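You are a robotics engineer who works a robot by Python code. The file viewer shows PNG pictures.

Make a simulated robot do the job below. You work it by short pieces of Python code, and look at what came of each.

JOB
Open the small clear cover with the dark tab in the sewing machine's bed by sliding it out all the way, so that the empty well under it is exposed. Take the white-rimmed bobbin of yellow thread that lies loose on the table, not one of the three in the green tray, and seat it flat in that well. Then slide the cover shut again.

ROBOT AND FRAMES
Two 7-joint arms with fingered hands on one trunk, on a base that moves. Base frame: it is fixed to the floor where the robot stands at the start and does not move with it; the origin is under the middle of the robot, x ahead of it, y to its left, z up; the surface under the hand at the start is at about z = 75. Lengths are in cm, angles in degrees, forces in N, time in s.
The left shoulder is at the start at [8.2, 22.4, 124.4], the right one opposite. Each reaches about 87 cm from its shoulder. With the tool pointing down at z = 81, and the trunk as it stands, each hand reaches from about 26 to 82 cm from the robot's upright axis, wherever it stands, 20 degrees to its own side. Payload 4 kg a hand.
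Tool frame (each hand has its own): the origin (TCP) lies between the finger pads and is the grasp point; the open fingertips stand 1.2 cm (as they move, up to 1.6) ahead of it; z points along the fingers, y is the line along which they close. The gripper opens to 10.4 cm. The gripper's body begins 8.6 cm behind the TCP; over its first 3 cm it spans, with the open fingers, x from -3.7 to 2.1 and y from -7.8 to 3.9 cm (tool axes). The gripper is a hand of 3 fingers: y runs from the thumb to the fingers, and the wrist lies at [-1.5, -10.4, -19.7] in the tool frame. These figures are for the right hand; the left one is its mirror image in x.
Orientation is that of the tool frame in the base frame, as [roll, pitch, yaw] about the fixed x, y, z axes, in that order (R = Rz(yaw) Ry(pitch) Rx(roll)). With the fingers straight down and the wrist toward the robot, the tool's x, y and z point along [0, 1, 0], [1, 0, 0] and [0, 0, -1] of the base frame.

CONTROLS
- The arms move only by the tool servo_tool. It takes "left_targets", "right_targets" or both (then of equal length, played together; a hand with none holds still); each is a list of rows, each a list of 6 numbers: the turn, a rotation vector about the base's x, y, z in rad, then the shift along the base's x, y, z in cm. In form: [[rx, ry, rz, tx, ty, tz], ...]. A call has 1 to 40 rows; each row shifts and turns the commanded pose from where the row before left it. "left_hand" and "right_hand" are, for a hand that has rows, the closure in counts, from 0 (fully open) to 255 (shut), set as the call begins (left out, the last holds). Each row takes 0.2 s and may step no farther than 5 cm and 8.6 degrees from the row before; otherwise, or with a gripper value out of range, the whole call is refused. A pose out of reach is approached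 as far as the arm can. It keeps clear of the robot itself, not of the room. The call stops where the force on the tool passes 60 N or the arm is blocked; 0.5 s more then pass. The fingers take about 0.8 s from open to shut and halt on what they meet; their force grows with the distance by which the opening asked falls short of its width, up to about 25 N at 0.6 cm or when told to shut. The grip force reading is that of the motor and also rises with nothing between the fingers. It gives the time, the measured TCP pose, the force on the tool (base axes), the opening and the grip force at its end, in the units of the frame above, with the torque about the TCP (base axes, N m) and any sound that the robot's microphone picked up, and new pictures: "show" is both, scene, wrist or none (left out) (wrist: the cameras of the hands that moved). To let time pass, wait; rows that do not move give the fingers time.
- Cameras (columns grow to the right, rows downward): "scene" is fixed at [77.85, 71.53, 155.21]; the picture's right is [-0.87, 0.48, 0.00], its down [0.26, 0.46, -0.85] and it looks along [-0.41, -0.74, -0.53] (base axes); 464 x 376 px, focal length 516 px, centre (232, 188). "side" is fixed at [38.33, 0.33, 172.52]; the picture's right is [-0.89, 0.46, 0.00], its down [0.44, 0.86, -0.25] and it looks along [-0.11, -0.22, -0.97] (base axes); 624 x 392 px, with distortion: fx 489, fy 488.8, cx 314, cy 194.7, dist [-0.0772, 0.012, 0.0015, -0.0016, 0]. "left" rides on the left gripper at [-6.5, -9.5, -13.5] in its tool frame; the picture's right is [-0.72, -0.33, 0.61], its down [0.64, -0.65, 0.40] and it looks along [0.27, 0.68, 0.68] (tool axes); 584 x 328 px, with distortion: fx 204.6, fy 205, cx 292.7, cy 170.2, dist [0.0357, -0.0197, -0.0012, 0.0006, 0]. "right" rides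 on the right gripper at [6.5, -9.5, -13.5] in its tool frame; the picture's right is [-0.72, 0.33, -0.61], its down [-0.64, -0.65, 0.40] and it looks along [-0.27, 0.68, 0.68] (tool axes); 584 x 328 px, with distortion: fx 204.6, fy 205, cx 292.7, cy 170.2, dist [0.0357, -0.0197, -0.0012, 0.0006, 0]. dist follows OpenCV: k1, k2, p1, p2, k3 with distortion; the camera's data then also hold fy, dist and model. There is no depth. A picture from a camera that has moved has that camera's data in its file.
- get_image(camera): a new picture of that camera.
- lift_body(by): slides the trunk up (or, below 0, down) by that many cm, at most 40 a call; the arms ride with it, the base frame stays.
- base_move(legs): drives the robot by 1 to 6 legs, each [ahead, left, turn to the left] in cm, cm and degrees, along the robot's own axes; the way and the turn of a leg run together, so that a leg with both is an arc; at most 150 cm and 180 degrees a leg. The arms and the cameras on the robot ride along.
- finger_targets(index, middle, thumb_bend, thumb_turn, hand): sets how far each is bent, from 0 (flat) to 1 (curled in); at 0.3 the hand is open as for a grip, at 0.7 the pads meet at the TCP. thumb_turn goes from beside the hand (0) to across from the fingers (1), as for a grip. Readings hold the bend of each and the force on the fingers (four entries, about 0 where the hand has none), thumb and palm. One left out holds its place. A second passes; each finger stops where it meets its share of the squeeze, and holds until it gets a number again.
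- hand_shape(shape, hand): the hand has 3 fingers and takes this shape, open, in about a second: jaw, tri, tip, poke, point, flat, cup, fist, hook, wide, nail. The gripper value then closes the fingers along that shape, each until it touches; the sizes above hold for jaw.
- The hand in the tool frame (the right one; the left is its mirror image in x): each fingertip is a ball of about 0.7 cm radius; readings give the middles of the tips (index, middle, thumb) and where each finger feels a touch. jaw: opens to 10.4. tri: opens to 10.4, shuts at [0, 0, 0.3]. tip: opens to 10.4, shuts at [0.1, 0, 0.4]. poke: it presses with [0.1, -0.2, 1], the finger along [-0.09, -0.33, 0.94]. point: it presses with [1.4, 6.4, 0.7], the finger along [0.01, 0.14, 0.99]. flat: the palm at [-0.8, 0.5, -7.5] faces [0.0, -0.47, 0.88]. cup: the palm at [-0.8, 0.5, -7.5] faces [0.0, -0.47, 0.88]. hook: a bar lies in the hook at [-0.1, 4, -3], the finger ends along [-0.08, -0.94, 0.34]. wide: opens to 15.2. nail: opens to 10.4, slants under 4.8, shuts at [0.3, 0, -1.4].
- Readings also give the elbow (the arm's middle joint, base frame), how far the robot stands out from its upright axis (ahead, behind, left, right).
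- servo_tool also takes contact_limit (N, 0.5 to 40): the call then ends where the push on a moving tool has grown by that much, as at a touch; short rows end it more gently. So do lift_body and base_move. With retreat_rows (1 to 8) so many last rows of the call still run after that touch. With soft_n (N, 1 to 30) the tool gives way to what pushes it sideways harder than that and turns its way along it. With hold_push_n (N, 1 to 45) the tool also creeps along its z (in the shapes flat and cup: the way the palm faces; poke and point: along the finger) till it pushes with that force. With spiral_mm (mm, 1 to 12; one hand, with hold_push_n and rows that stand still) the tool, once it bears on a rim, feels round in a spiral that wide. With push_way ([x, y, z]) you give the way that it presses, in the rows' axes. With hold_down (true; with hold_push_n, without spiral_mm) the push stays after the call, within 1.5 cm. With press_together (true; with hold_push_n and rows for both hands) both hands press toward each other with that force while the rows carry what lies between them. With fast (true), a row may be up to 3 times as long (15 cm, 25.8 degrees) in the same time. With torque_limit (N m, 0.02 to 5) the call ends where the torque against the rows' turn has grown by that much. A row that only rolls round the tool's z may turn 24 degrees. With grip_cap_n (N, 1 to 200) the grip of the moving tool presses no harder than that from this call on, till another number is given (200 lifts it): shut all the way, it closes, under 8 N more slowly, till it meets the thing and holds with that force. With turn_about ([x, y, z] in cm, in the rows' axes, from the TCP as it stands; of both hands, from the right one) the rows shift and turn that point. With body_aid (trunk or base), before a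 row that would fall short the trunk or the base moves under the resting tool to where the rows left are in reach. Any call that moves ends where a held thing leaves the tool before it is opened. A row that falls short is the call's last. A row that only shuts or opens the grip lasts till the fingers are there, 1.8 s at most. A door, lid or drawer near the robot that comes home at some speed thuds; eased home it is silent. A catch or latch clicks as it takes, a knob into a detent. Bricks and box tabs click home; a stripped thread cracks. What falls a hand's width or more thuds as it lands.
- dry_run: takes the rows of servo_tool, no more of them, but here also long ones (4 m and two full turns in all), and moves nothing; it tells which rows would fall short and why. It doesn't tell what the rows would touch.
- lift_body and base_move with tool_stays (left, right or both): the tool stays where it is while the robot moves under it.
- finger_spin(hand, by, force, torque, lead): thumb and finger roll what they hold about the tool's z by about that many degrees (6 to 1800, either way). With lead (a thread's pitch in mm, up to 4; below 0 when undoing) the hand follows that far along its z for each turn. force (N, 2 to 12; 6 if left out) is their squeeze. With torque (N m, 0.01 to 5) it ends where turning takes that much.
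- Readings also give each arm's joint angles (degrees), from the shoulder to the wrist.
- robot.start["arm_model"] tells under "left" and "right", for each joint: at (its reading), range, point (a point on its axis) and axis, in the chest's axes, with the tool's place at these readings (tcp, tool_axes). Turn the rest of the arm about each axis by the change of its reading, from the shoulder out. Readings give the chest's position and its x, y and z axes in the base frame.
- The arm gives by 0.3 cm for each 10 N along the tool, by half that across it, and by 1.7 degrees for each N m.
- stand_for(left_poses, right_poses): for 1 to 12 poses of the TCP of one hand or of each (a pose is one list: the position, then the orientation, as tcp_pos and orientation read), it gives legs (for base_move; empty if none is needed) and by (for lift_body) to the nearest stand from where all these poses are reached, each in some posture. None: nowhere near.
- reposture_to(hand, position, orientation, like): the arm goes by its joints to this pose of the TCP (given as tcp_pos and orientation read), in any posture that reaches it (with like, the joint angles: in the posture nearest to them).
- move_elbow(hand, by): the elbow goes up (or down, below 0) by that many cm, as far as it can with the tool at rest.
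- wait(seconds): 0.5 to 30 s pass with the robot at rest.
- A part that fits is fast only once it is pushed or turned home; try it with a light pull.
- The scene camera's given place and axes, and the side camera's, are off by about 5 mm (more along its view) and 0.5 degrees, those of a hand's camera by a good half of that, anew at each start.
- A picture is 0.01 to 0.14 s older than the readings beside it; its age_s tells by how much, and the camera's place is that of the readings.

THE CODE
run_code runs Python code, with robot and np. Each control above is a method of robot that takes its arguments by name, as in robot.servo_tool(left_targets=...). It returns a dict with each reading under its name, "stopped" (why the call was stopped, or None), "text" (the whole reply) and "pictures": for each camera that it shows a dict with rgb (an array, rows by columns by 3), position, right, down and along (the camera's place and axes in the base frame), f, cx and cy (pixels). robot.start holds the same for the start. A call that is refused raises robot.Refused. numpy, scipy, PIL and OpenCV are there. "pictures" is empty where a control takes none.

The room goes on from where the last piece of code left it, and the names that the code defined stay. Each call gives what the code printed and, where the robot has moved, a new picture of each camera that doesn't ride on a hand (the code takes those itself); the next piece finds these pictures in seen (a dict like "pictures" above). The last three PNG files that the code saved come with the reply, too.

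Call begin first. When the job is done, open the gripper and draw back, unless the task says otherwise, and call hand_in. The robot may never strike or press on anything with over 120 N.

Request:
begin()

```text
The code runs in /workdir/runs/start0.
clock: 0.0
left_tcp_pos: [54.4, 5.88, 105.14]
left_orientation: [-179.9, -0.2, 89.9]
left_ft_force: [0.4, 0.3, -0.1]
left_moment: [-0.01, -0.01, 0.0]
left_gripper_width: 10.38
left_grasp_force: 0.1
left_shape: jaw
left_bend: [0.3, 0.3, 0.3, 0.97]
left_finger forces: [0.1, 0.1, 0.1, 0.1, 0.0, 0.0]
left_fingertips: [[-0.61, 5.75, 0.33], [1.17, 5.91, 0.38], [-0.02, -5.89, 0.11]]
left_joint angles: [34.5, -5.5, -11.9, 117.1, -10.6, -114.9, 16.6]
left_elbow: [27.32, 16.68, 99.37]
right_tcp_pos: [40.71, -33.47, 106.67]
right_orientation: [-179.9, -0.1, 90.0]
right_ft_force: [-0.7, -0.2, 0.0]
right_moment: [0.0, 0.0, 0.01]
right_gripper_width: 10.35
right_grasp_force: 0.0
right_shape: jaw
right_bend: [0.3, 0.3, 0.3, 0.97]
right_finger forces: [0.0, 0.0, 0.0, 0.1, 0.0, 0.1]
right_fingertips: [[0.58, 5.77, 0.31], [-1.12, 5.91, 0.48], [0.07, -5.86, 0.24]]
right_joint angles: [-0.6, 55.2, 21.8, 142.6, 57.4, -99.3, 31.8]
right_elbow: [9.51, -49.55, 106.58]
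trunk travel left (down, up): [-65.5, 28.5]
robot x, y, heading: [0.24, 0.05, 0.1]
stands out: [62.0, 30.7, 29.3, 57.7]
chest position: [0.27, -0.25, 123.77]
chest axes: [[1.0, 0.0, -0.0019], [0.0, 1.0, 0.0016], [0.0019, -0.0016, 1.0]]
at 0 s; pictures: scene, side
```

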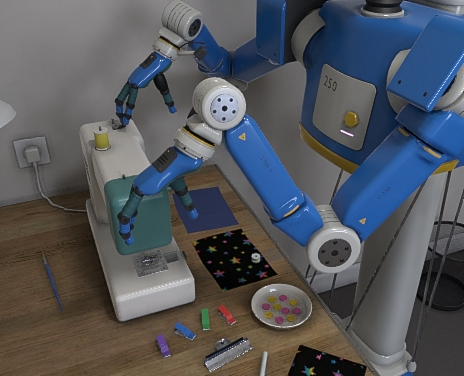

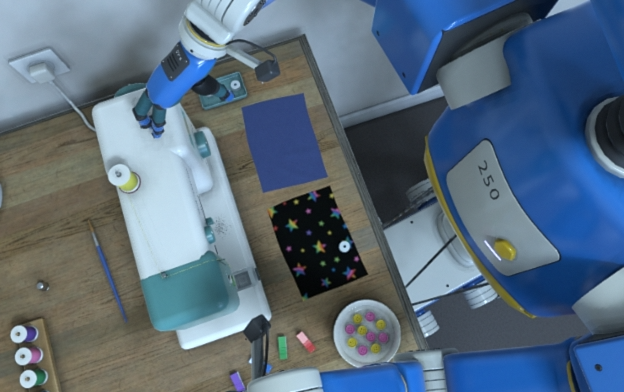

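```python
import numpy as np, cv2
from PIL import Image
print(robot.start.keys())
print(robot.start['arm_model'])
def save(pic,name,scale=2,crop=None):
    im=Image.fromarray(np.asarray(pic['rgb']).astype(np.uint8))
    if crop: im=im.crop(crop)
    im=im.resize((int(im.width*scale),int(im.height*scale)),Image.BICUBIC)
    im.save(name)
P={}
for c in ['scene','side','left','right']:
    r=robot.get_image(camera=c)
    P[c]=r['pictures'][c]
    print(c,{k:v for k,v in P[c].items() if k!='rgb'})
save(P['side'],'a.png',4,(130,140,420,392))
save(P['left'],'b.png',2)
save(P['right'],'c.png',2)
```

```text
dict_keys(['stopped', 'text', 'clock', 'left_tcp_pos', 'left_orientation', 'left_ft_force', 'left_moment', 'left_gripper_width', 'left_grasp_force', 'left_shape', 'left_bend', 'left_finger forces', 'left_fingertips', 'left_joint angles', 'left_elbow', 'right_tcp_pos', 'right_orientation', 'right_ft_force', 'right_moment', 'right_gripper_width', 'right_grasp_force', 'right_shape', 'right_bend', 'right_finger forces', 'right_fingertips', 'right_joint angles', 'right_elbow', 'trunk travel left (down, up)', 'robot x, y, heading', 'stands out', 'chest position', 'chest axes', 'pictures', 'arm_model'])
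{'left': {'at': [34.54, -5.53, -11.87, 117.06, -10.6, -114.94, 16.62], 'range': [[-66.0, 170.0], [-23.0, 147.0], [-147.0, 147.0], [2.0, 144.0], [-164.0, 164.0], [-115.0, 115.0], [-172.0, 172.0]], 'point': [[6.76, 15.7, 0.07], [7.94, 22.59, 0.41], [12.97, 21.19, -7.64], [27.0, 16.84, -24.81], [33.93, 13.31, -17.5], [43.46, 7.71, 1.24], [46.78, 7.7, -3.14]], 'axis': [[0.0006, -0.9558, -0.294], [0.8227, -0.1667, 0.5435], [-0.5246, 0.1459, 0.8388], [-0.3836, -0.92, -0.0799], [-0.4382, 0.2575, -0.8612], [-0.2275, -0.9587, -0.1708], [-0.6038, 0.0012, 0.7971]], 'slides': [False, False, False, False, False, False, False], 'tcp': [53.96, 6.17, -18.45], 'tool_axes': [[-0.0004, 1.0, -0.0019], [1.0, 0.0004, 0.0025], [0.0025, -0.0019, -1.0]]}, 'right': {'at': [-0.62, 55.16, 21.84, 142.57, 57.37, -99.27, 31.82], 'range': [[-66.0, 170.0], [-23.0, 147.0], [-147.0, 147.0], [2.0, 144.0], [-164.0, 164.0], [-115.0, 115.0], [-172.0, 172.0]], 'point': [[6.76, -15.3, 0.12], [6.74, -22.3, 0.14], [6.67, -30.19, -5.34], [9.3, -49.24, -17.21], [17.35, -45.9, -11.05], [29.77, -34.55, 2.74], [33.09, -34.56, -1.64]], 'axis': [[-0.0006, -0.9549, 0.2971], [-1.0, 0.0032, 0.0083], [-0.0074, -0.8217, -0.5699], [-0.3673, -0.5279, 0.7658], [0.5711, 0.5219, 0.6336], [0.4202, -0.849, 0.3205], [0.604, -0.0019, -0.797]], 'slides': [False, False, False, False, False, False, False], 'tcp': [40.27, -33.08, -16.96], 'tool_axes': [[0.0, 1.0, -0.0024], [1.0, 0.0, 0.0027], [0.0027, -0.0024, -1.0]]}}
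scene {'position': array([ 77.85,  71.53, 155.21]), 'right': array([-0.8747,  0.4846,  0.    ]), 'down': array([ 0.2553,  0.4608, -0.85  ]), 'along': array([-0.4119, -0.7435, -0.5268]), 'f': 516.5, 'cx': 232.0, 'cy': 188.0, 'age_s': 0.094}
side {'position': array([ 38.33,   0.33, 172.52]), 'right': array([-0.8899,  0.4562,  0.    ]), 'down': array([ 0.4419,  0.8619, -0.2489]), 'along': array([-0.1136, -0.2215, -0.9685]), 'f': 489.0, 'cx': 314.0, 'cy': 194.7, 'fy': 488.8, 'dist': array([-0.0772,  0.012 ,  0.0015, -0.0016,  0.    ]), 'model': 'radial', 'age_s': 0.085}
left {'position': array([ 44.88,  -0.56, 118.59]), 'right': array([-0.3274, -0.7173, -0.6151]), 'down': array([-0.6538,  0.6419, -0.4007]), 'along': array([ 0.6822,  0.271 , -0.6791]), 'f': 204.6, 'cx': 292.7, 'cy': 170.2, 'fy': 205.0, 'dist': array([ 0.0357, -0.0197, -0.0012,  0.0006,  0.    ]), 'model': 'radial', 'age_s': 0.031}
right {'position': array([ 31.19, -27.07, 120.1 ]), 'right': array([ 0.3281, -0.7198,  0.6118]), 'down': array([-0.6532, -0.6407, -0.4035]), 'along': array([ 0.6824, -0.2673, -0.6804]), 'f': 204.6, 'cx': 292.7, 'cy': 170.2, 'fy': 205.0, 'dist': array([ 0.0357, -0.0197, -0.0012,  0.0006,  0.    ]), 'model': 'radial', 'age_s': 0.042}
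at 0 s; pictures: a.png, b.png, c.png
```

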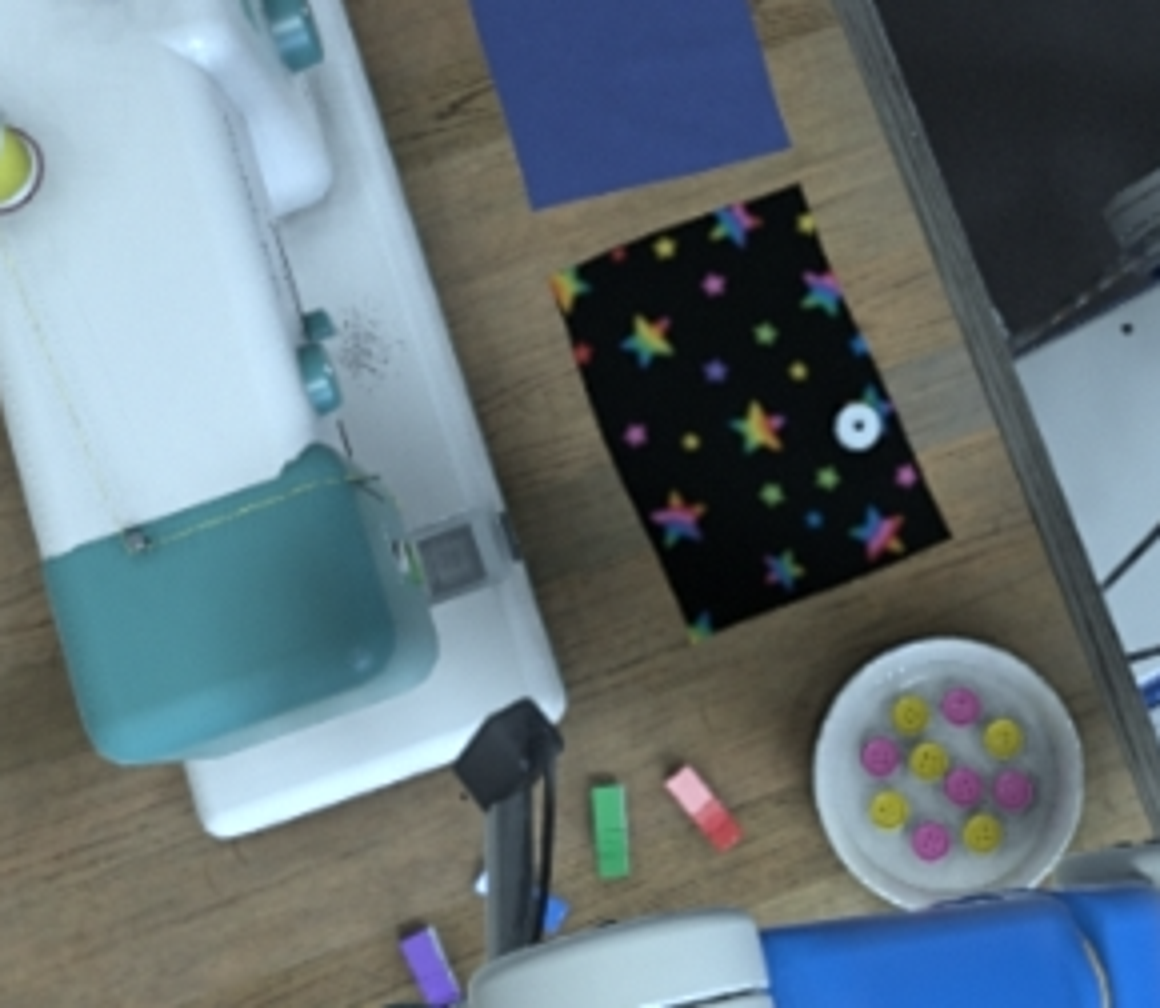

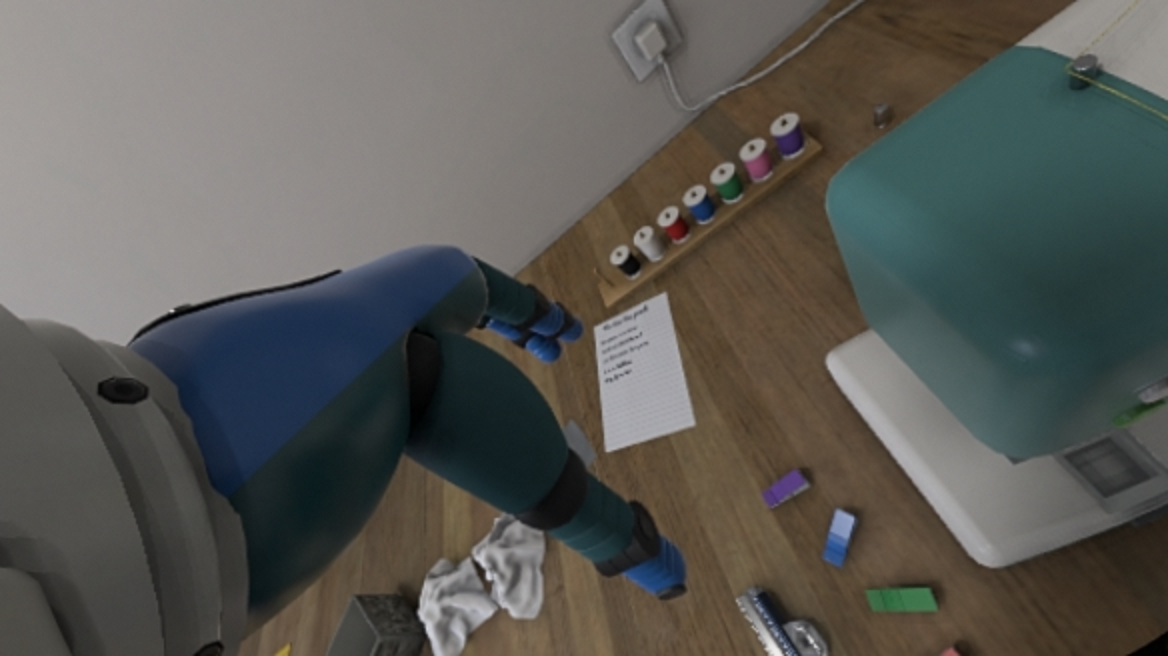

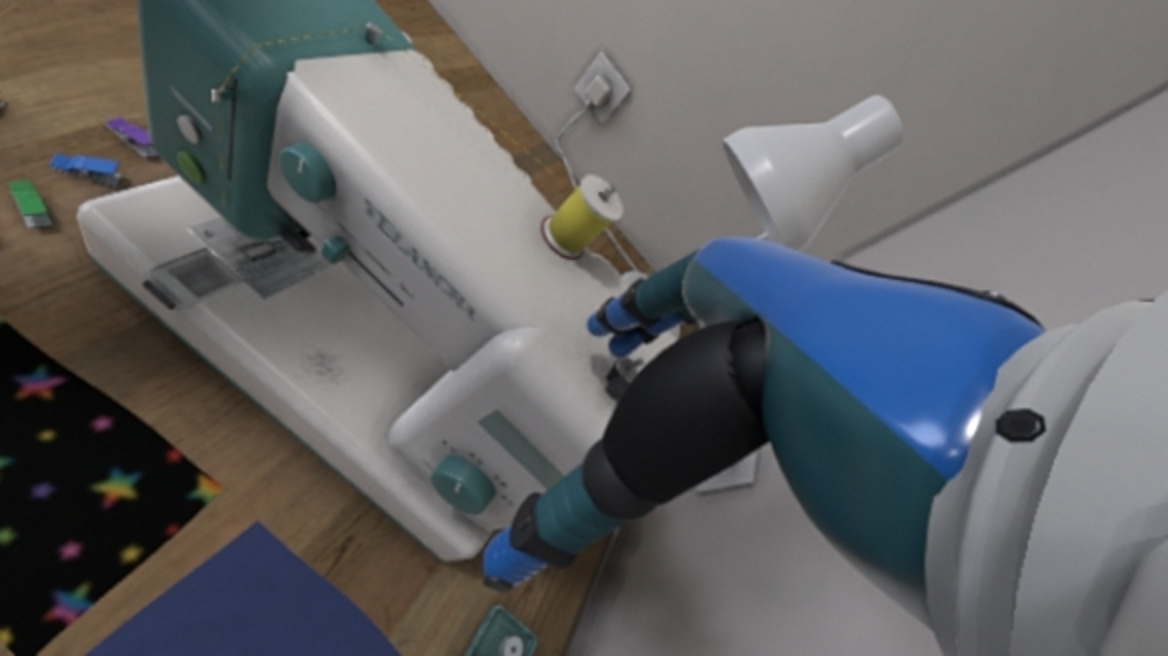

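```python
from scipy.spatial.transform import Rotation as Rot
def Kd(p):
    K=np.array([[p['f'],0,p['cx']],[0,p.get('fy',p['f']),p['cy']],[0,0,1.]])
    return K,np.array(p.get('dist',np.zeros(5)),float)
def Rc(p): return np.array([p['right'],p['down'],p['along']],float).T
def ray(p,u,v):
    K,d=Kd(p)
    n=cv2.undistortPointsIter(np.array([[[u,v]]],float),K,d,None,None,(cv2.TERM_CRITERIA_COUNT|cv2.TERM_CRITERIA_EPS,100,1e-9))[0,0]
    w=Rc(p)@np.array([n[0],n[1],1.]); return np.array(p['position'],float),w/np.linalg.norm(w)
def onz(p,u,v,z):
    o,w=ray(p,u,v); return o+w*(z-o[2])/w[2]
def proj(p,X):
    K,d=Kd(p); X=np.atleast_2d(np.array(X,float))
    c=(X-np.array(p['position']))@Rc(p)
    return cv2.projectPoints(c,np.zeros(3),np.zeros(3),K,d)[0][:,0,:]
def tri(obs):
    A=np.zeros((3,3));b=np.zeros(3);rs=[]
    for p,u,v in obs:
        o,w=ray(p,u,v);M=np.eye(3)-np.outer(w,w);A+=M;b+=M@o;rs.append((o,M))
    X=np.linalg.solve(A,b)
    return X,[float(np.linalg.norm(M@(X-o))) for o,M in rs]
from PIL import ImageDraw
def zoom(pic,name,box,s=8,grid=10,marks=None,gamma=1.0):
    a=np.asarray(pic['rgb']).astype(np.float32)
    if gamma!=1: a=255*(a/255)**gamma
    im=Image.fromarray(a.astype(np.uint8)).crop(box)
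    im=im.resize((im.width*s,im.height*s),Image.BICUBIC)
    d=ImageDraw.Draw(im)
    if grid:
        for u in range((box[0]//grid+1)*grid,box[2],grid):
            x=(u-box[0]+.5)*s; d.line([(x,0),(x,8)],fill=(255,0,0)); d.text((x+2,8),str(u),fill=(255,0,0))
            for v in range((box[1]//grid+1)*grid,box[3],grid):
                y=(v-box[1]+.5)*s; d.ellipse([x-1,y-1,x+1,y+1],fill=(255,0,0))
        for v in range((box[1]//grid+1)*grid,box[3],grid):
            y=(v-box[1]+.5)*s; d.line([(0,y),(8,y)],fill=(255,0,0)); d.text((10,y-4),str(v),fill=(255,0,0))
    if marks is not None:
        for (u,v) in marks:
            x=(u-box[0]+.5)*s;y=(v-box[1]+.5)*s
            d.line([(x-6,y),(x+6,y)],fill=(0,255,0));d.line([(x,y-6),(x,y+6)],fill=(0,255,0))
    if name: im.save(name)
    return im
np.set_printoptions(precision=2,suppress=True,linewidth=150)
P0=P
zoom(P['side'],'a.png',(200,245,290,325),11)
zoom(P['scene'],'b.png',(100,220,210,325),9)
zoom(P['right'],'c.png',(30,85,180,185),7)
```

```text
at 0 s; pictures: a.png, b.png, c.png
```

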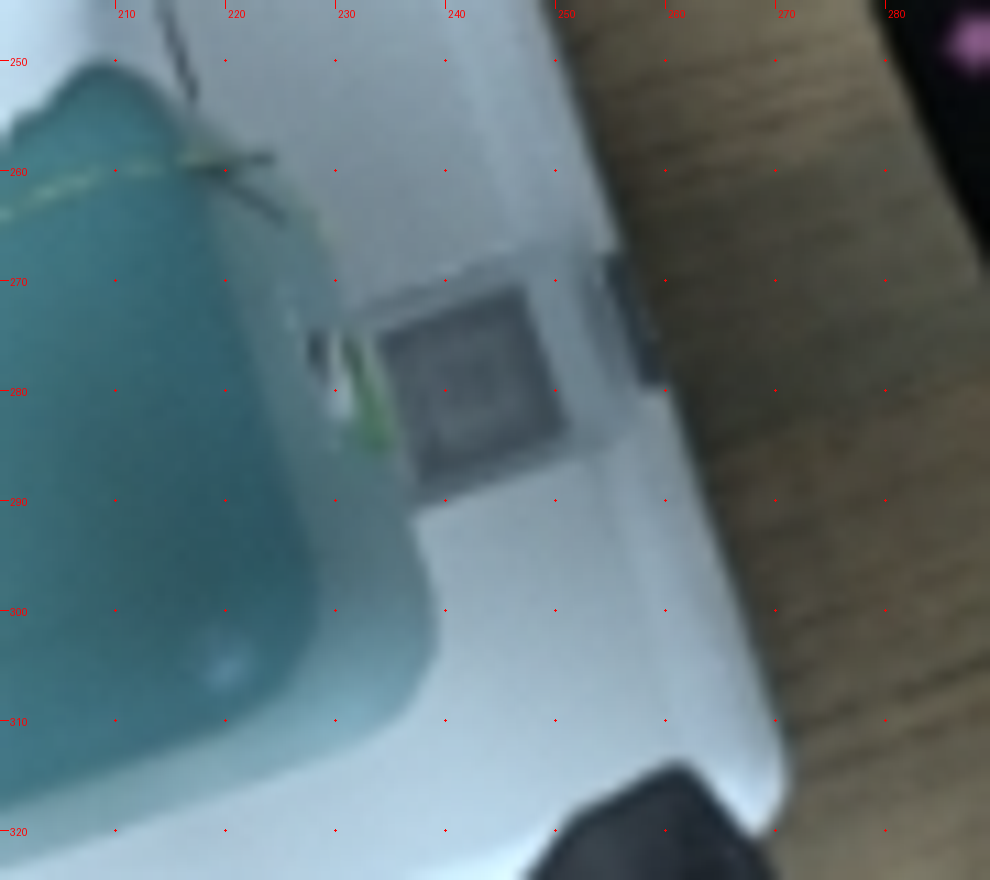

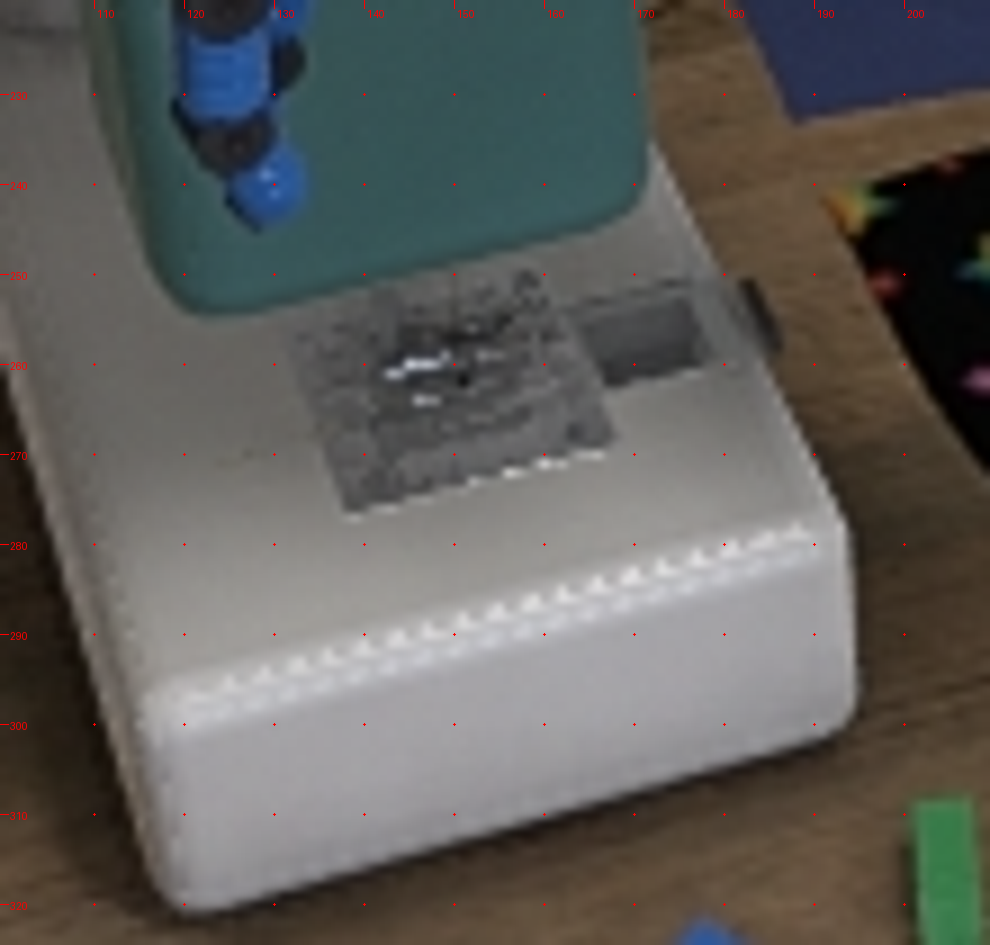

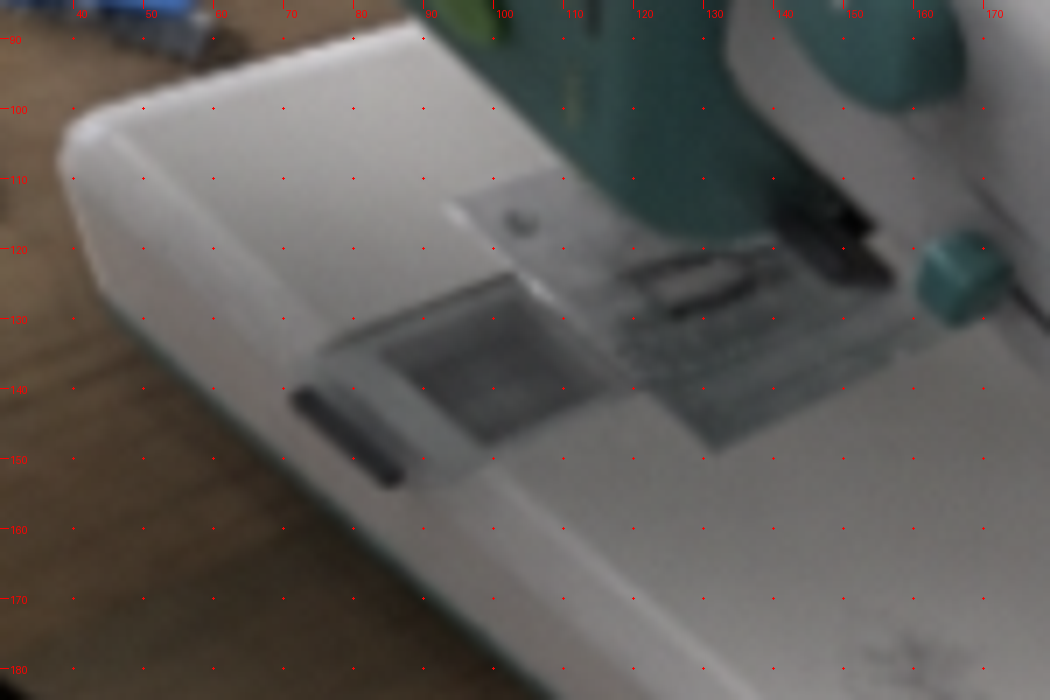

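```python
S,D,Rr,L=P['scene'],P['side'],P['right'],P['left']
print('tab +y end',tri([(S,185.5,257.5),(D,259,279.5),(Rr,72,141)]))
print('tab -y end',tri([(S,182.5,251),(D,255.5,267.7),(Rr,86,153)]))
print('well front +y',tri([(S,178,260),(D,251.5,283.5),(Rr,84,135.5)]))
print('well front -y',tri([(S,175.5,252.5),(D,247,270.5),(Rr,99.5,148)]))
print('well back -y',tri([(S,163.5,255),(D,233.7,275),(Rr,117,140)]))
print('well back +y',tri([(S,167.5,262.5),(D,238,289),(Rr,102,127)]))
print('bobbin',tri([(S,256,257),(D,344.3,246.3)]))
zoom(P['scene'],'a.png',(220,225,290,295),12)
zoom(P['side'],'b.png',(315,220,375,280),12)
zoom(P['left'],'c.png',(480,180,584,290),8)
for nm,(u,v) in dict(bedfl=(271,316),bedfr=(208,128)).items(): print(nm,onz(D,u,v,80))
```

```text
tab +y end (array([ 43.87, -10.27,  82.92]), [0.26991547040205977, 0.30259882564347, 0.46825108677142047])
tab -y end (array([ 43.55, -12.54,  82.98]), [0.26438168980288984, 0.23664053041284347, 0.40880167341142604])
well front +y (array([ 45.5 , -10.33,  82.8 ]), [0.3775127503033816, 0.22500410157326078, 0.47034214598703494])
well front -y (array([ 45.16, -12.84,  82.94]), [0.21595791182782667, 0.19446239622855208, 0.3396214717135342])
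well back -y (array([ 47.73, -13.2 ,  82.97]), [0.331496397500831, 0.1880903034623713, 0.40605287818983127])
well back +y (array([ 48.02, -10.51,  82.96]), [0.2502085808736545, 0.2470756588251623, 0.41632618610542266])
bobbin (array([26.5 , -9.5 , 76.55]), [0.05491389731881298, 0.05491389731880751])
bedfl [45.06 -3.89 80.  ]
bedfr [ 40.26 -43.15  80.  ]
at 0 s; pictures: a.png, b.png, c.png
```

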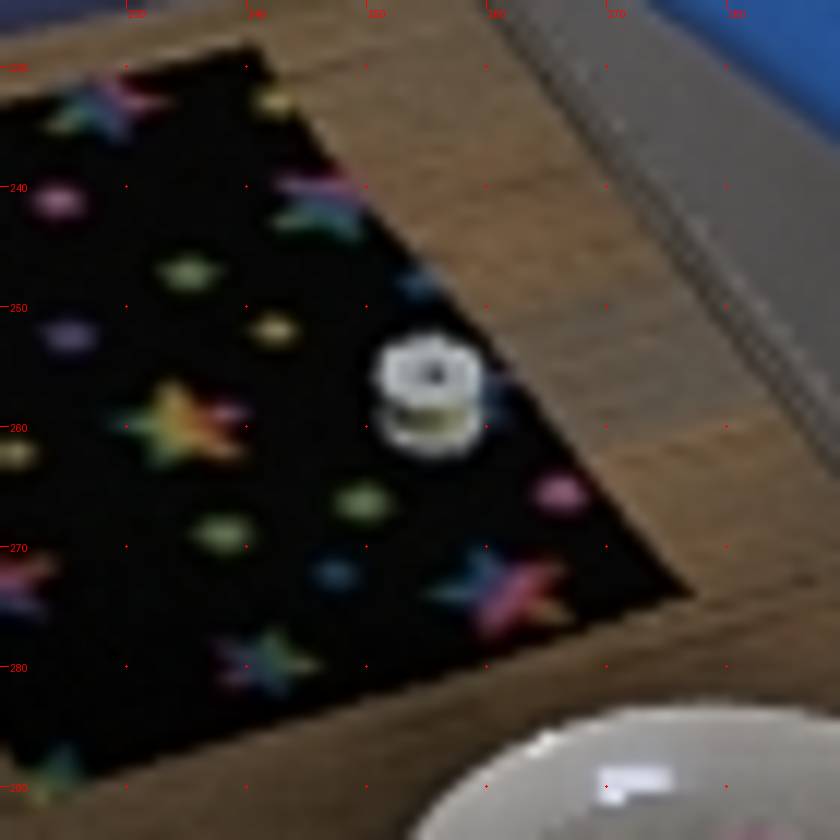

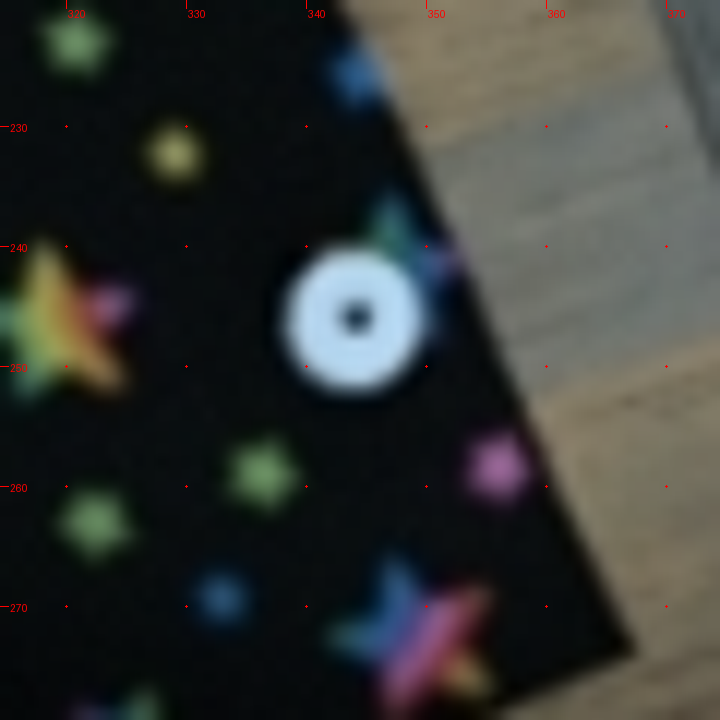

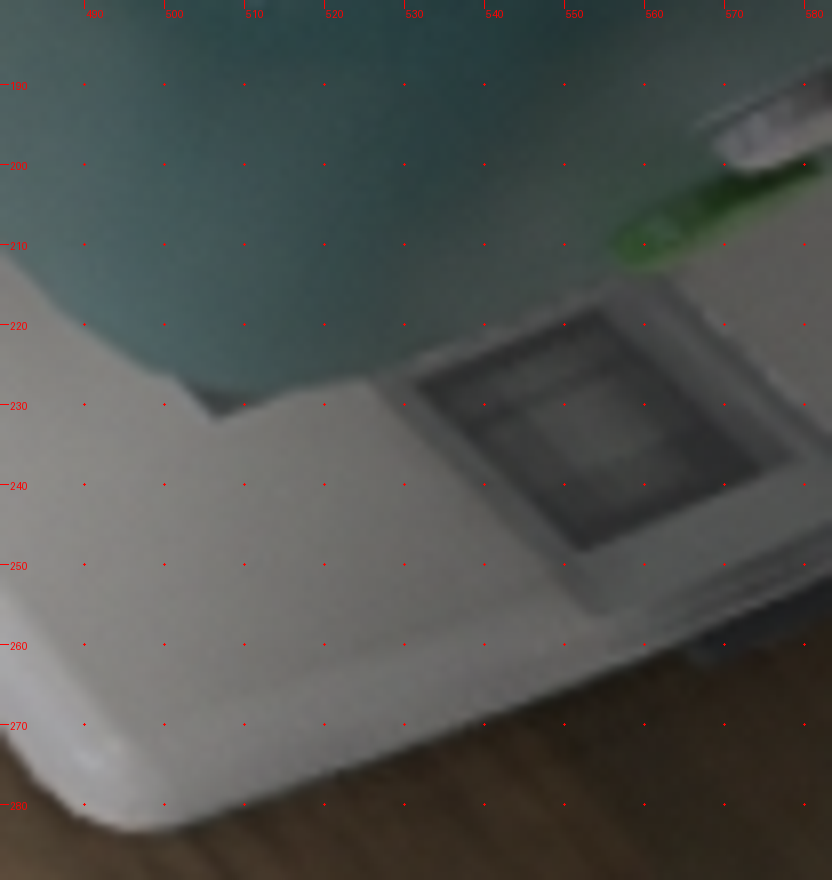

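```python
ST=dict(robot.start)
def upd(r):
    global LAST
    LAST=r
    for k,v in r.items():
        if k not in('pictures','text'): ST[k]=v
    return r
def pos(h): return np.array(ST[h+'_tcp_pos'],float)
def rot(h): return Rot.from_euler('xyz',ST[h+'_orientation'],degrees=True)
def brief(h):
    print(h,'pos',pos(h),'ori',ST[h+'_orientation'],'F',ST[h+'_ft_force'],'w',ST[h+'_gripper_width'],'g',ST[h+'_grasp_force'],'stop',ST.get('stopped'))
def mkrows(p0,R0,p1,R1,step=3.0,astep=6.0):
    dp=np.array(p1,float)-p0; rv=(R1*R0.inv()).as_rotvec()
    n=int(max(1,np.ceil(np.linalg.norm(dp)/step),np.ceil(np.degrees(np.linalg.norm(rv))/astep)))
    return [list(map(float,np.r_[rv/n,dp/n]))]*n
def go(h,p=None,R=None,step=3.0,astep=6.0,**kw):
    p=pos(h) if p is None else p; R=rot(h) if R is None else R
    rows=mkrows(pos(h),rot(h),p,R,step,astep)
    r=upd(robot.servo_tool(**{h+'_targets':rows},**kw)); brief(h); return r
def dry(h,way):
    p,R=pos(h),rot(h);rows=[]
    for p1,R1 in way:
        rows+=mkrows(p,R,p1,R1,1e3,170);p,R=np.array(p1,float),R1
    print(robot.dry_run(**{h+'_targets':rows})['text'])
def Rdown(yaw): return Rot.from_euler('xyz',[180,0,yaw],degrees=True)
def img(c): return robot.get_image(camera=c)['pictures'][c]
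RL=Rdown(-7.5)
dry('left',[([40,8,106],Rdown(90)),([38,3,104],RL),([37,-5,96],RL),([43,-11.5,84],RL),([38,-11,84],RL),([26.5,-9.5,84],RL),([26.5,-9.5,76.5],RL)])
```

```text
left hand would fall short: row 1, 2, 3 (row 1: the arm would meet the robot's body; short by 13.2 cm and 0.0 degrees; another posture of the arm reaches the last pose; with body_aid the robot looks for a place from which the rows are in reach)
left fingertips at the last pose, as now bent (base frame): [[25.0, -15.1, 76.4], [26.7, -15.4, 76.3], [27.1, -3.6, 76.5]]
at 0 s; pictures: scene, side
```

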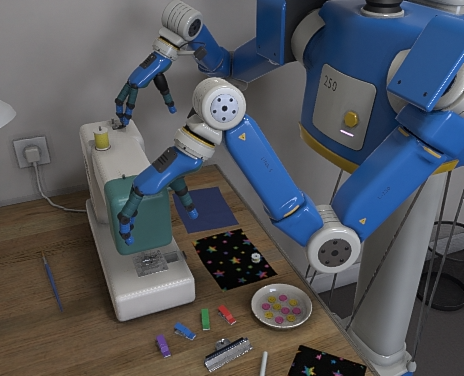

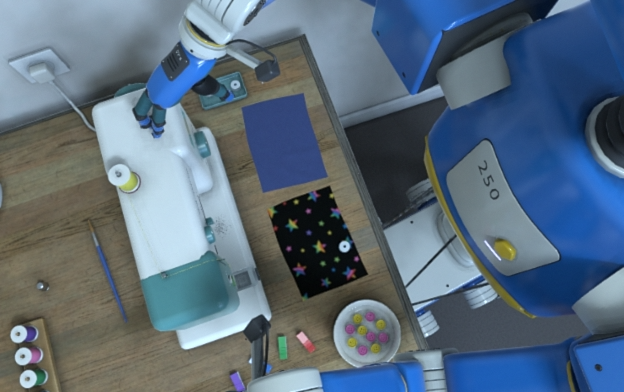

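```python
dry('left',[([52,12,106],Rdown(45)),([48,10,106],RL),([38,3,104],RL),([37,-5,96],RL),([43,-11.5,84],RL),([38,-11,84],RL),([26.5,-9.5,84],RL),([26.5,-9.5,76.5],RL)])
dry('left',[([54,12,106],Rdown(45)),([48,14,100],RL),([38,3,94],RL),([37,-5,92],RL),([43,-11.5,84],RL),([38,-11,84],RL),([26.5,-9.5,84],RL),([26.5,-9.5,76.5],RL)])
```

```text
every row is in reach
left fingertips at the last pose, as now bent (base frame): [[25.0, -15.1, 76.4], [26.7, -15.4, 76.3], [27.1, -3.6, 76.5]]
every row is in reach
left fingertips at the last pose, as now bent (base frame): [[25.0, -15.1, 76.4], [26.7, -15.4, 76.3], [27.1, -3.6, 76.5]]
at 0 s; pictures: scene, side
```

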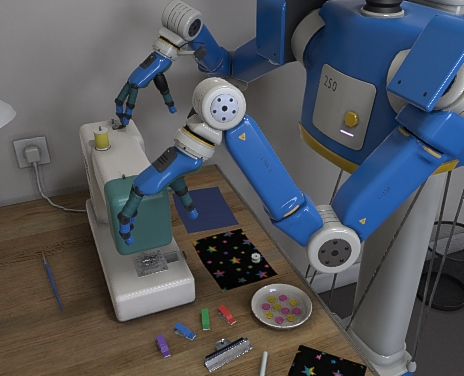

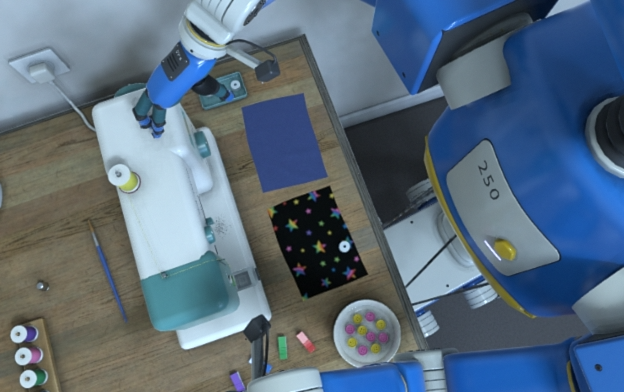

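```python
go('left',[54,12,106],Rdown(45))
go('left',[48,14,100],RL)
go('left',[38,5,94],RL)
LA=img('left'); save(LA,'a.png',2)
print(ST['left_joint angles'],ST['left_elbow'])
```

```text
left pos [ 53.91  12.16 106.17] ori [179.8, 0.3, 45.1] F [-0.2, -0.6, 0.3] w 10.38 g 0.0 stop None
left pos [47.93 13.86 99.98] ori [-179.9, 0.0, -7.7] F [0.0, -0.7, -0.8] w 10.38 g 0.0 stop None
left pos [38.02  4.95 93.87] ori [-179.9, 0.0, -7.4] F [-0.1, -0.1, -0.2] w 10.38 g 0.0 stop None
[22.4, 32.2, -28.3, 124.5, 70.4, -91.2, -36.1] [22.12, 37.2, 99.19]
at 7 s; pictures: scene, side, a.png
```

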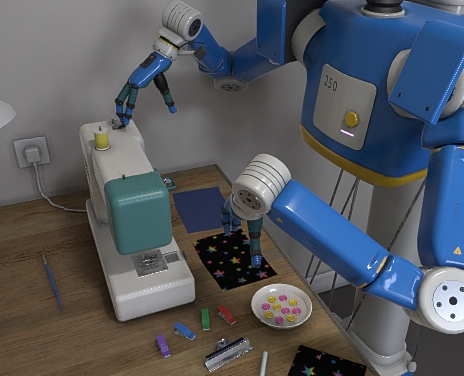

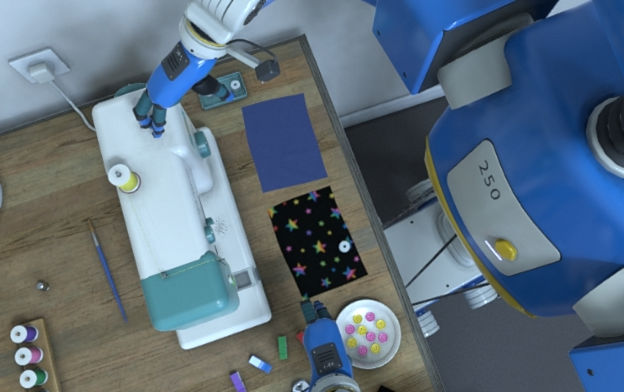

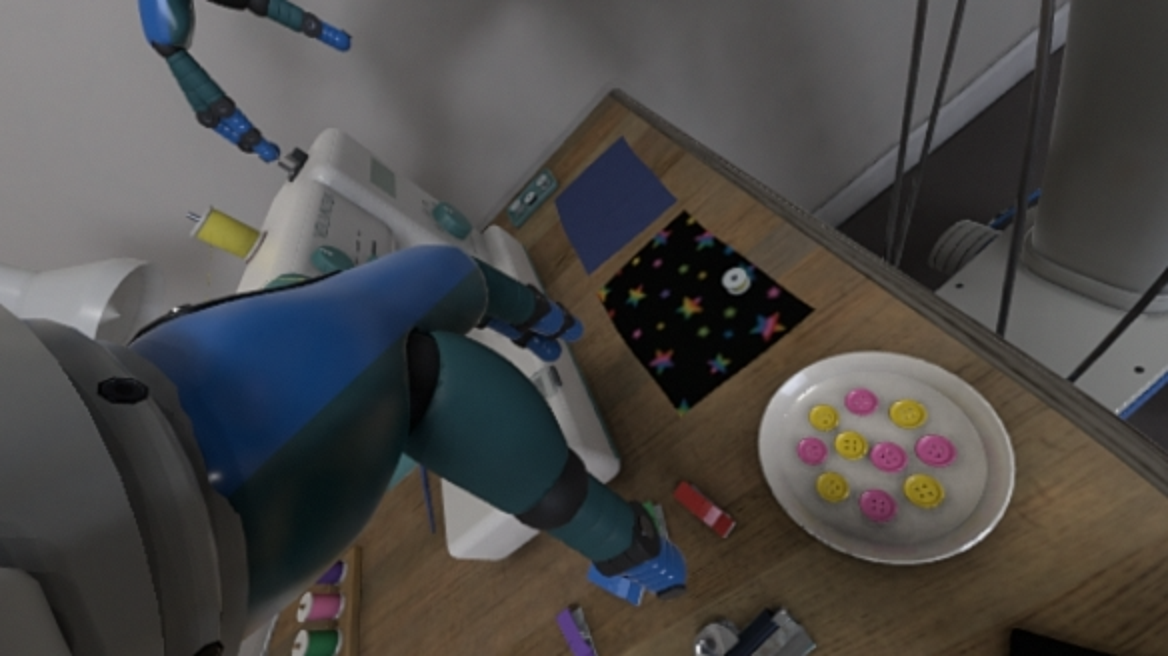

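```python
go('left',[38,-11,89],RL)
LB=img('left'); save(LB,'a.png',2)
go('left',[39,-17,84],RL)
LC=img('left'); save(LC,'b.png',2)
```

```text
left pos [ 37.98 -10.87  89.04] ori [-179.9, 0.1, -7.5] F [-0.1, 0.4, -0.2] w 10.38 g 0.1 stop None
left pos [ 38.87 -17.08  84.07] ori [179.8, 0.0, -7.5] F [-0.3, -0.8, 0.2] w 10.38 g 0.1 stop None
at 9 s; pictures: scene, side, a.png, b.png
```

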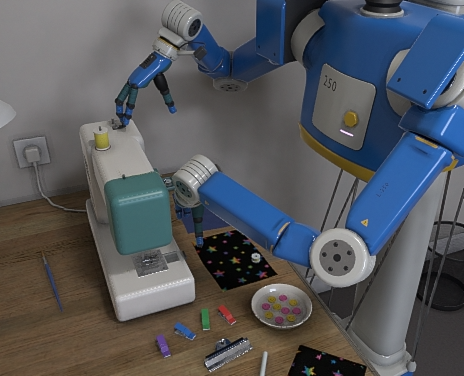

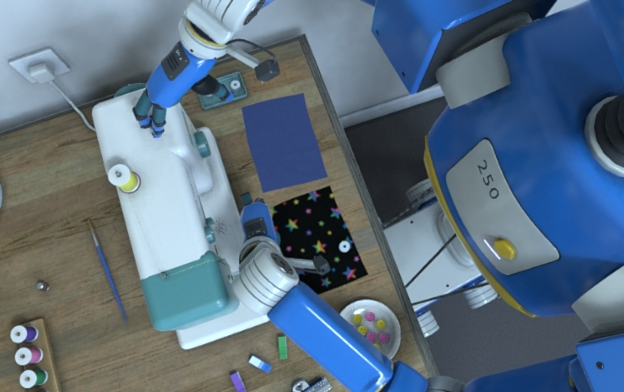

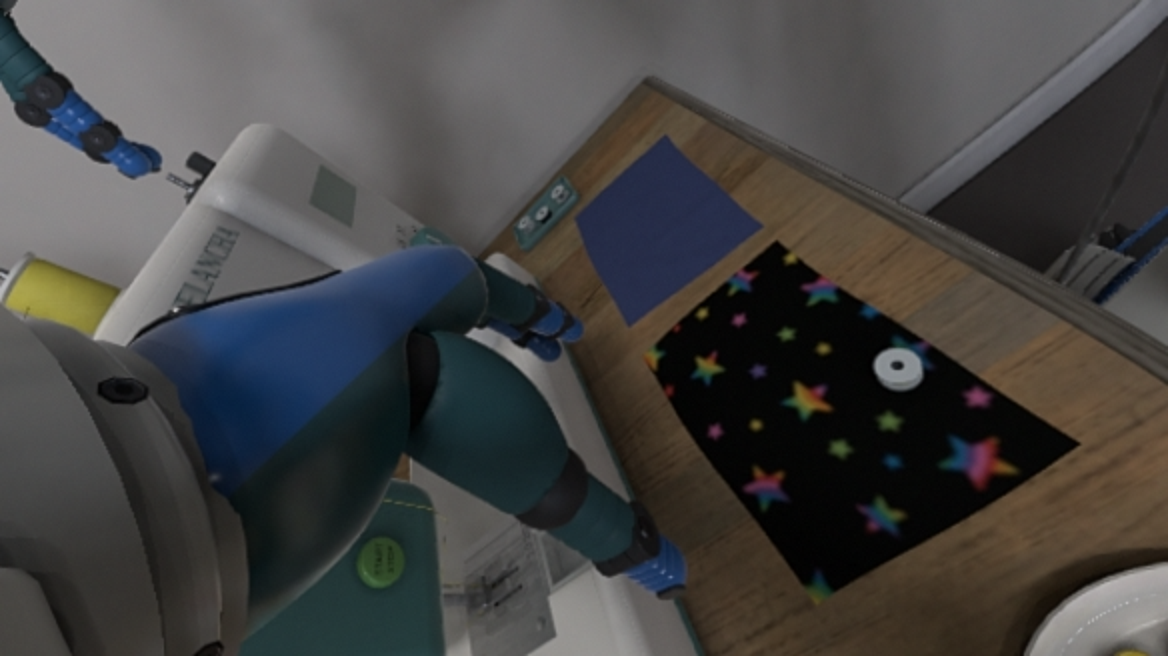

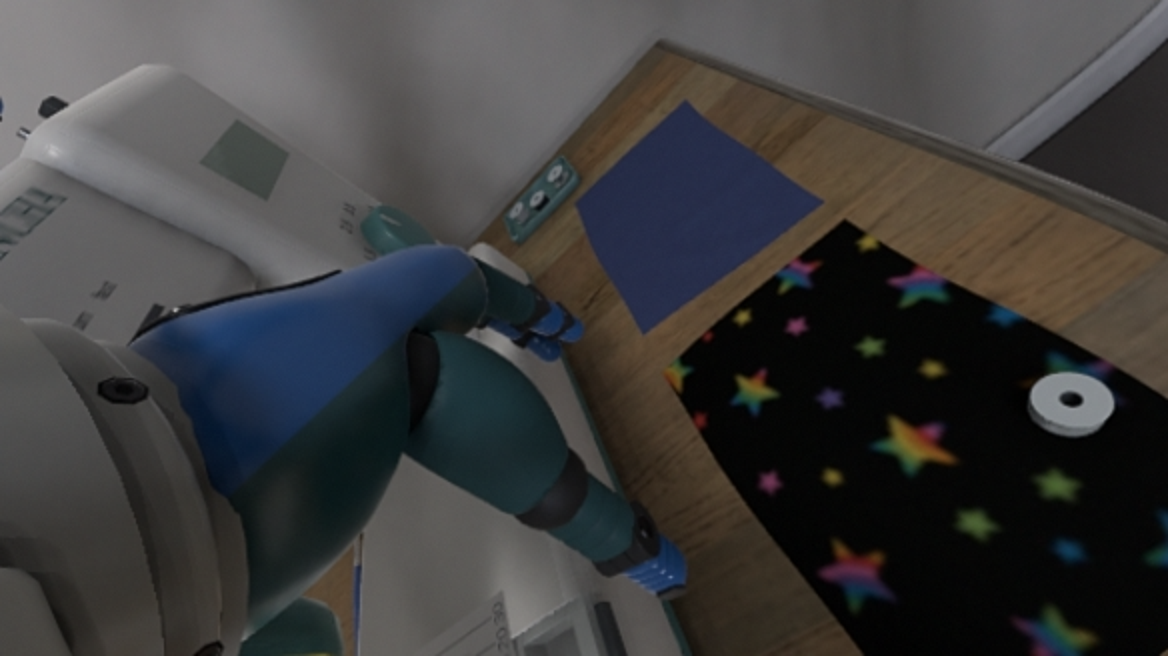

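```python
print('green',tri([(LB,190,281),(Rr,95,83),(D,233,281),(L,568,207)]))
print('grey',tri([(Rr,94,64),(D,230,278),(L,578,196)]))
print('bobbin top',tri([(LB,448.5,183),(LC,535.5,199.5),(LA,368,138.5),(D,344.2,246),(S,255.3,255.5)]))
zoom(Rr,'a.png',(50,0,220,160),6)
zoom(LB,'b.png',(150,220,370,328),5,gamma=0.8)
zoom(LC,'c.png',(220,270,360,328),8,gamma=0.8)
```

```text
green (array([ 47.01, -10.36,  93.16]), [0.07489612398052935, 0.14489596220990536, 0.6535686795138358, 0.49968880620904205])
grey (array([ 46.94, -10.43,  96.13]), [0.21524142587950473, 0.7794537971611767, 0.6426025809204162])
bobbin top (array([26.47, -8.94, 76.68]), [0.36997203284685576, 0.3147589156676066, 0.7145818759805497, 0.6335508032887229, 0.6953624610075704])
at 9 s; pictures: a.png, b.png, c.png
```

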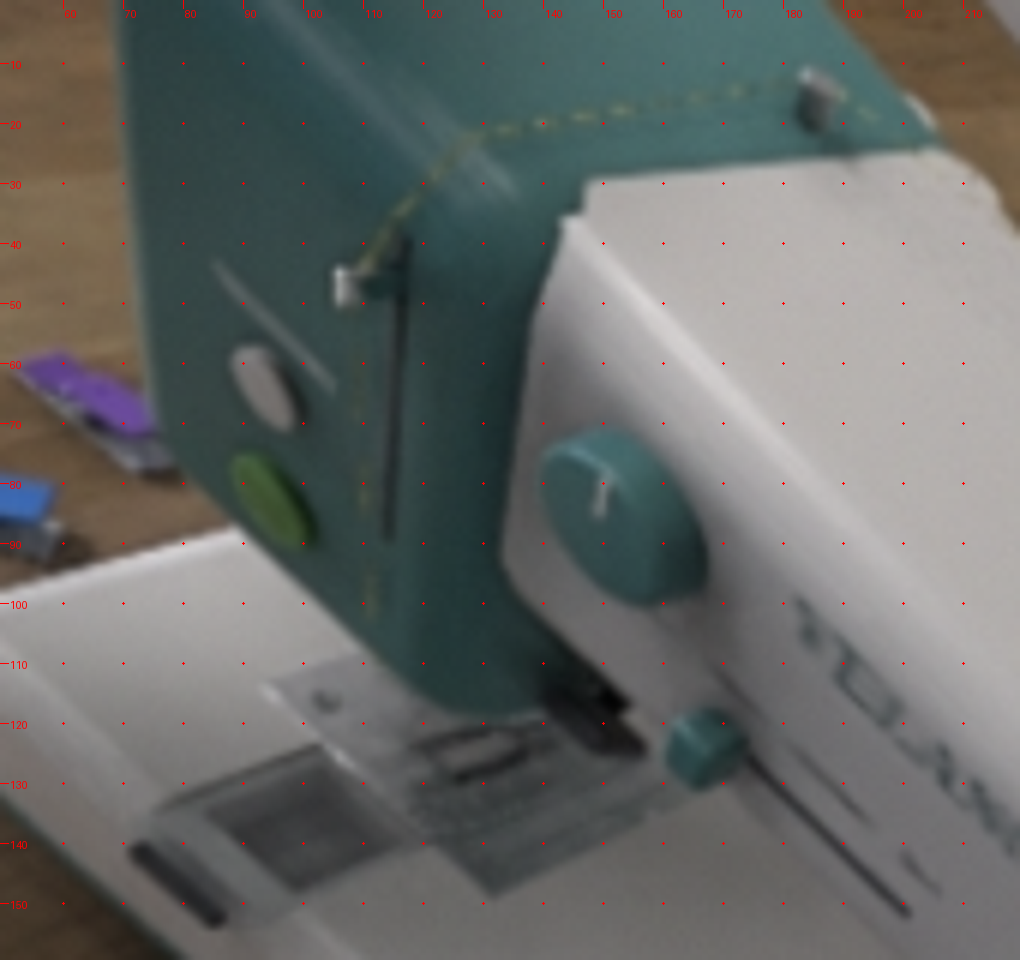

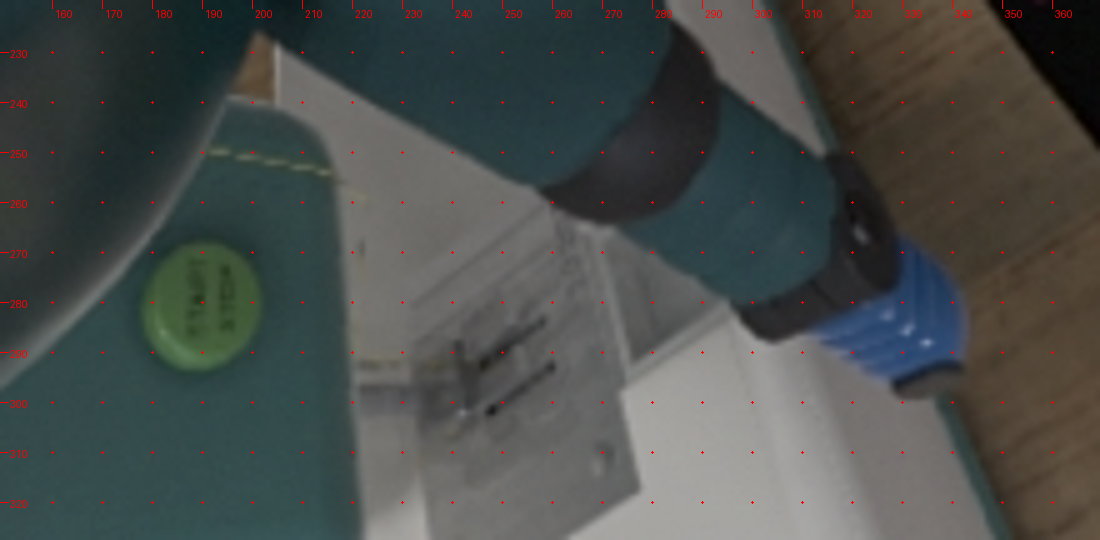

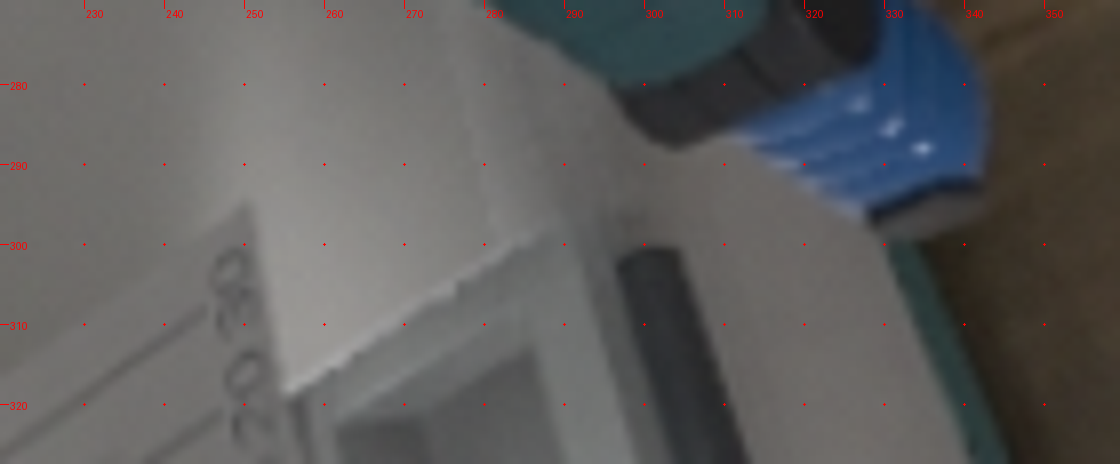

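```python
go('left',[36,0,90],RL)
def Rz(a): return Rot.from_euler('z',a,degrees=True)
def Ry(a): return Rot.from_euler('y',a,degrees=True)
def Rx(a): return Rot.from_euler('x',a,degrees=True)
RR=Rz(-20)*Ry(-20)*Rdown(90)
print(RR.as_matrix())
camR=np.array([6.5,-9.5,-13.5]); camL=np.array([-6.5,-9.5,-13.5])
pR=np.array([38.5,-29,84.5]); print('cam',pR+RR.apply(camR),'wrist',pR+RR.apply([-1.5,-10.4,-19.7]))
dry('right',[([34,-33,106],Rdown(90)),([34,-31,92],Rdown(75)),(pR,RR)])
print(robot.stand_for(right_poses=[list(pR)+list(RR.as_euler('xyz',degrees=True))])['text'])
```

```text
left pos [36.23  0.18 90.01] ori [-180.0, -0.4, -7.4] F [-0.4, 0.1, 0.4] w 10.38 g 0.1 stop None
[[ 0.34  0.88  0.32]
 [ 0.94 -0.32 -0.12]
 [ 0.    0.34 -0.94]]
cam [ 28.   -18.26  93.94] wrist [ 22.47 -24.76  99.45]
right hand would fall short: row 1, 2, 3 (row 1: joint 4 at its end (1 is at the shoulder); short by 5.1 cm and 0.0 degrees; another posture of the arm reaches the last pose; with body_aid the robot looks for a place from which the rows are in reach)
right fingertips at the last pose, as now bent (base frame): [[43.9, -30.2, 86.3], [43.4, -31.8, 86.3], [33.3, -27.0, 82.4]]
legs: []
by: 0.0
at 11 s; pictures: scene, side
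```

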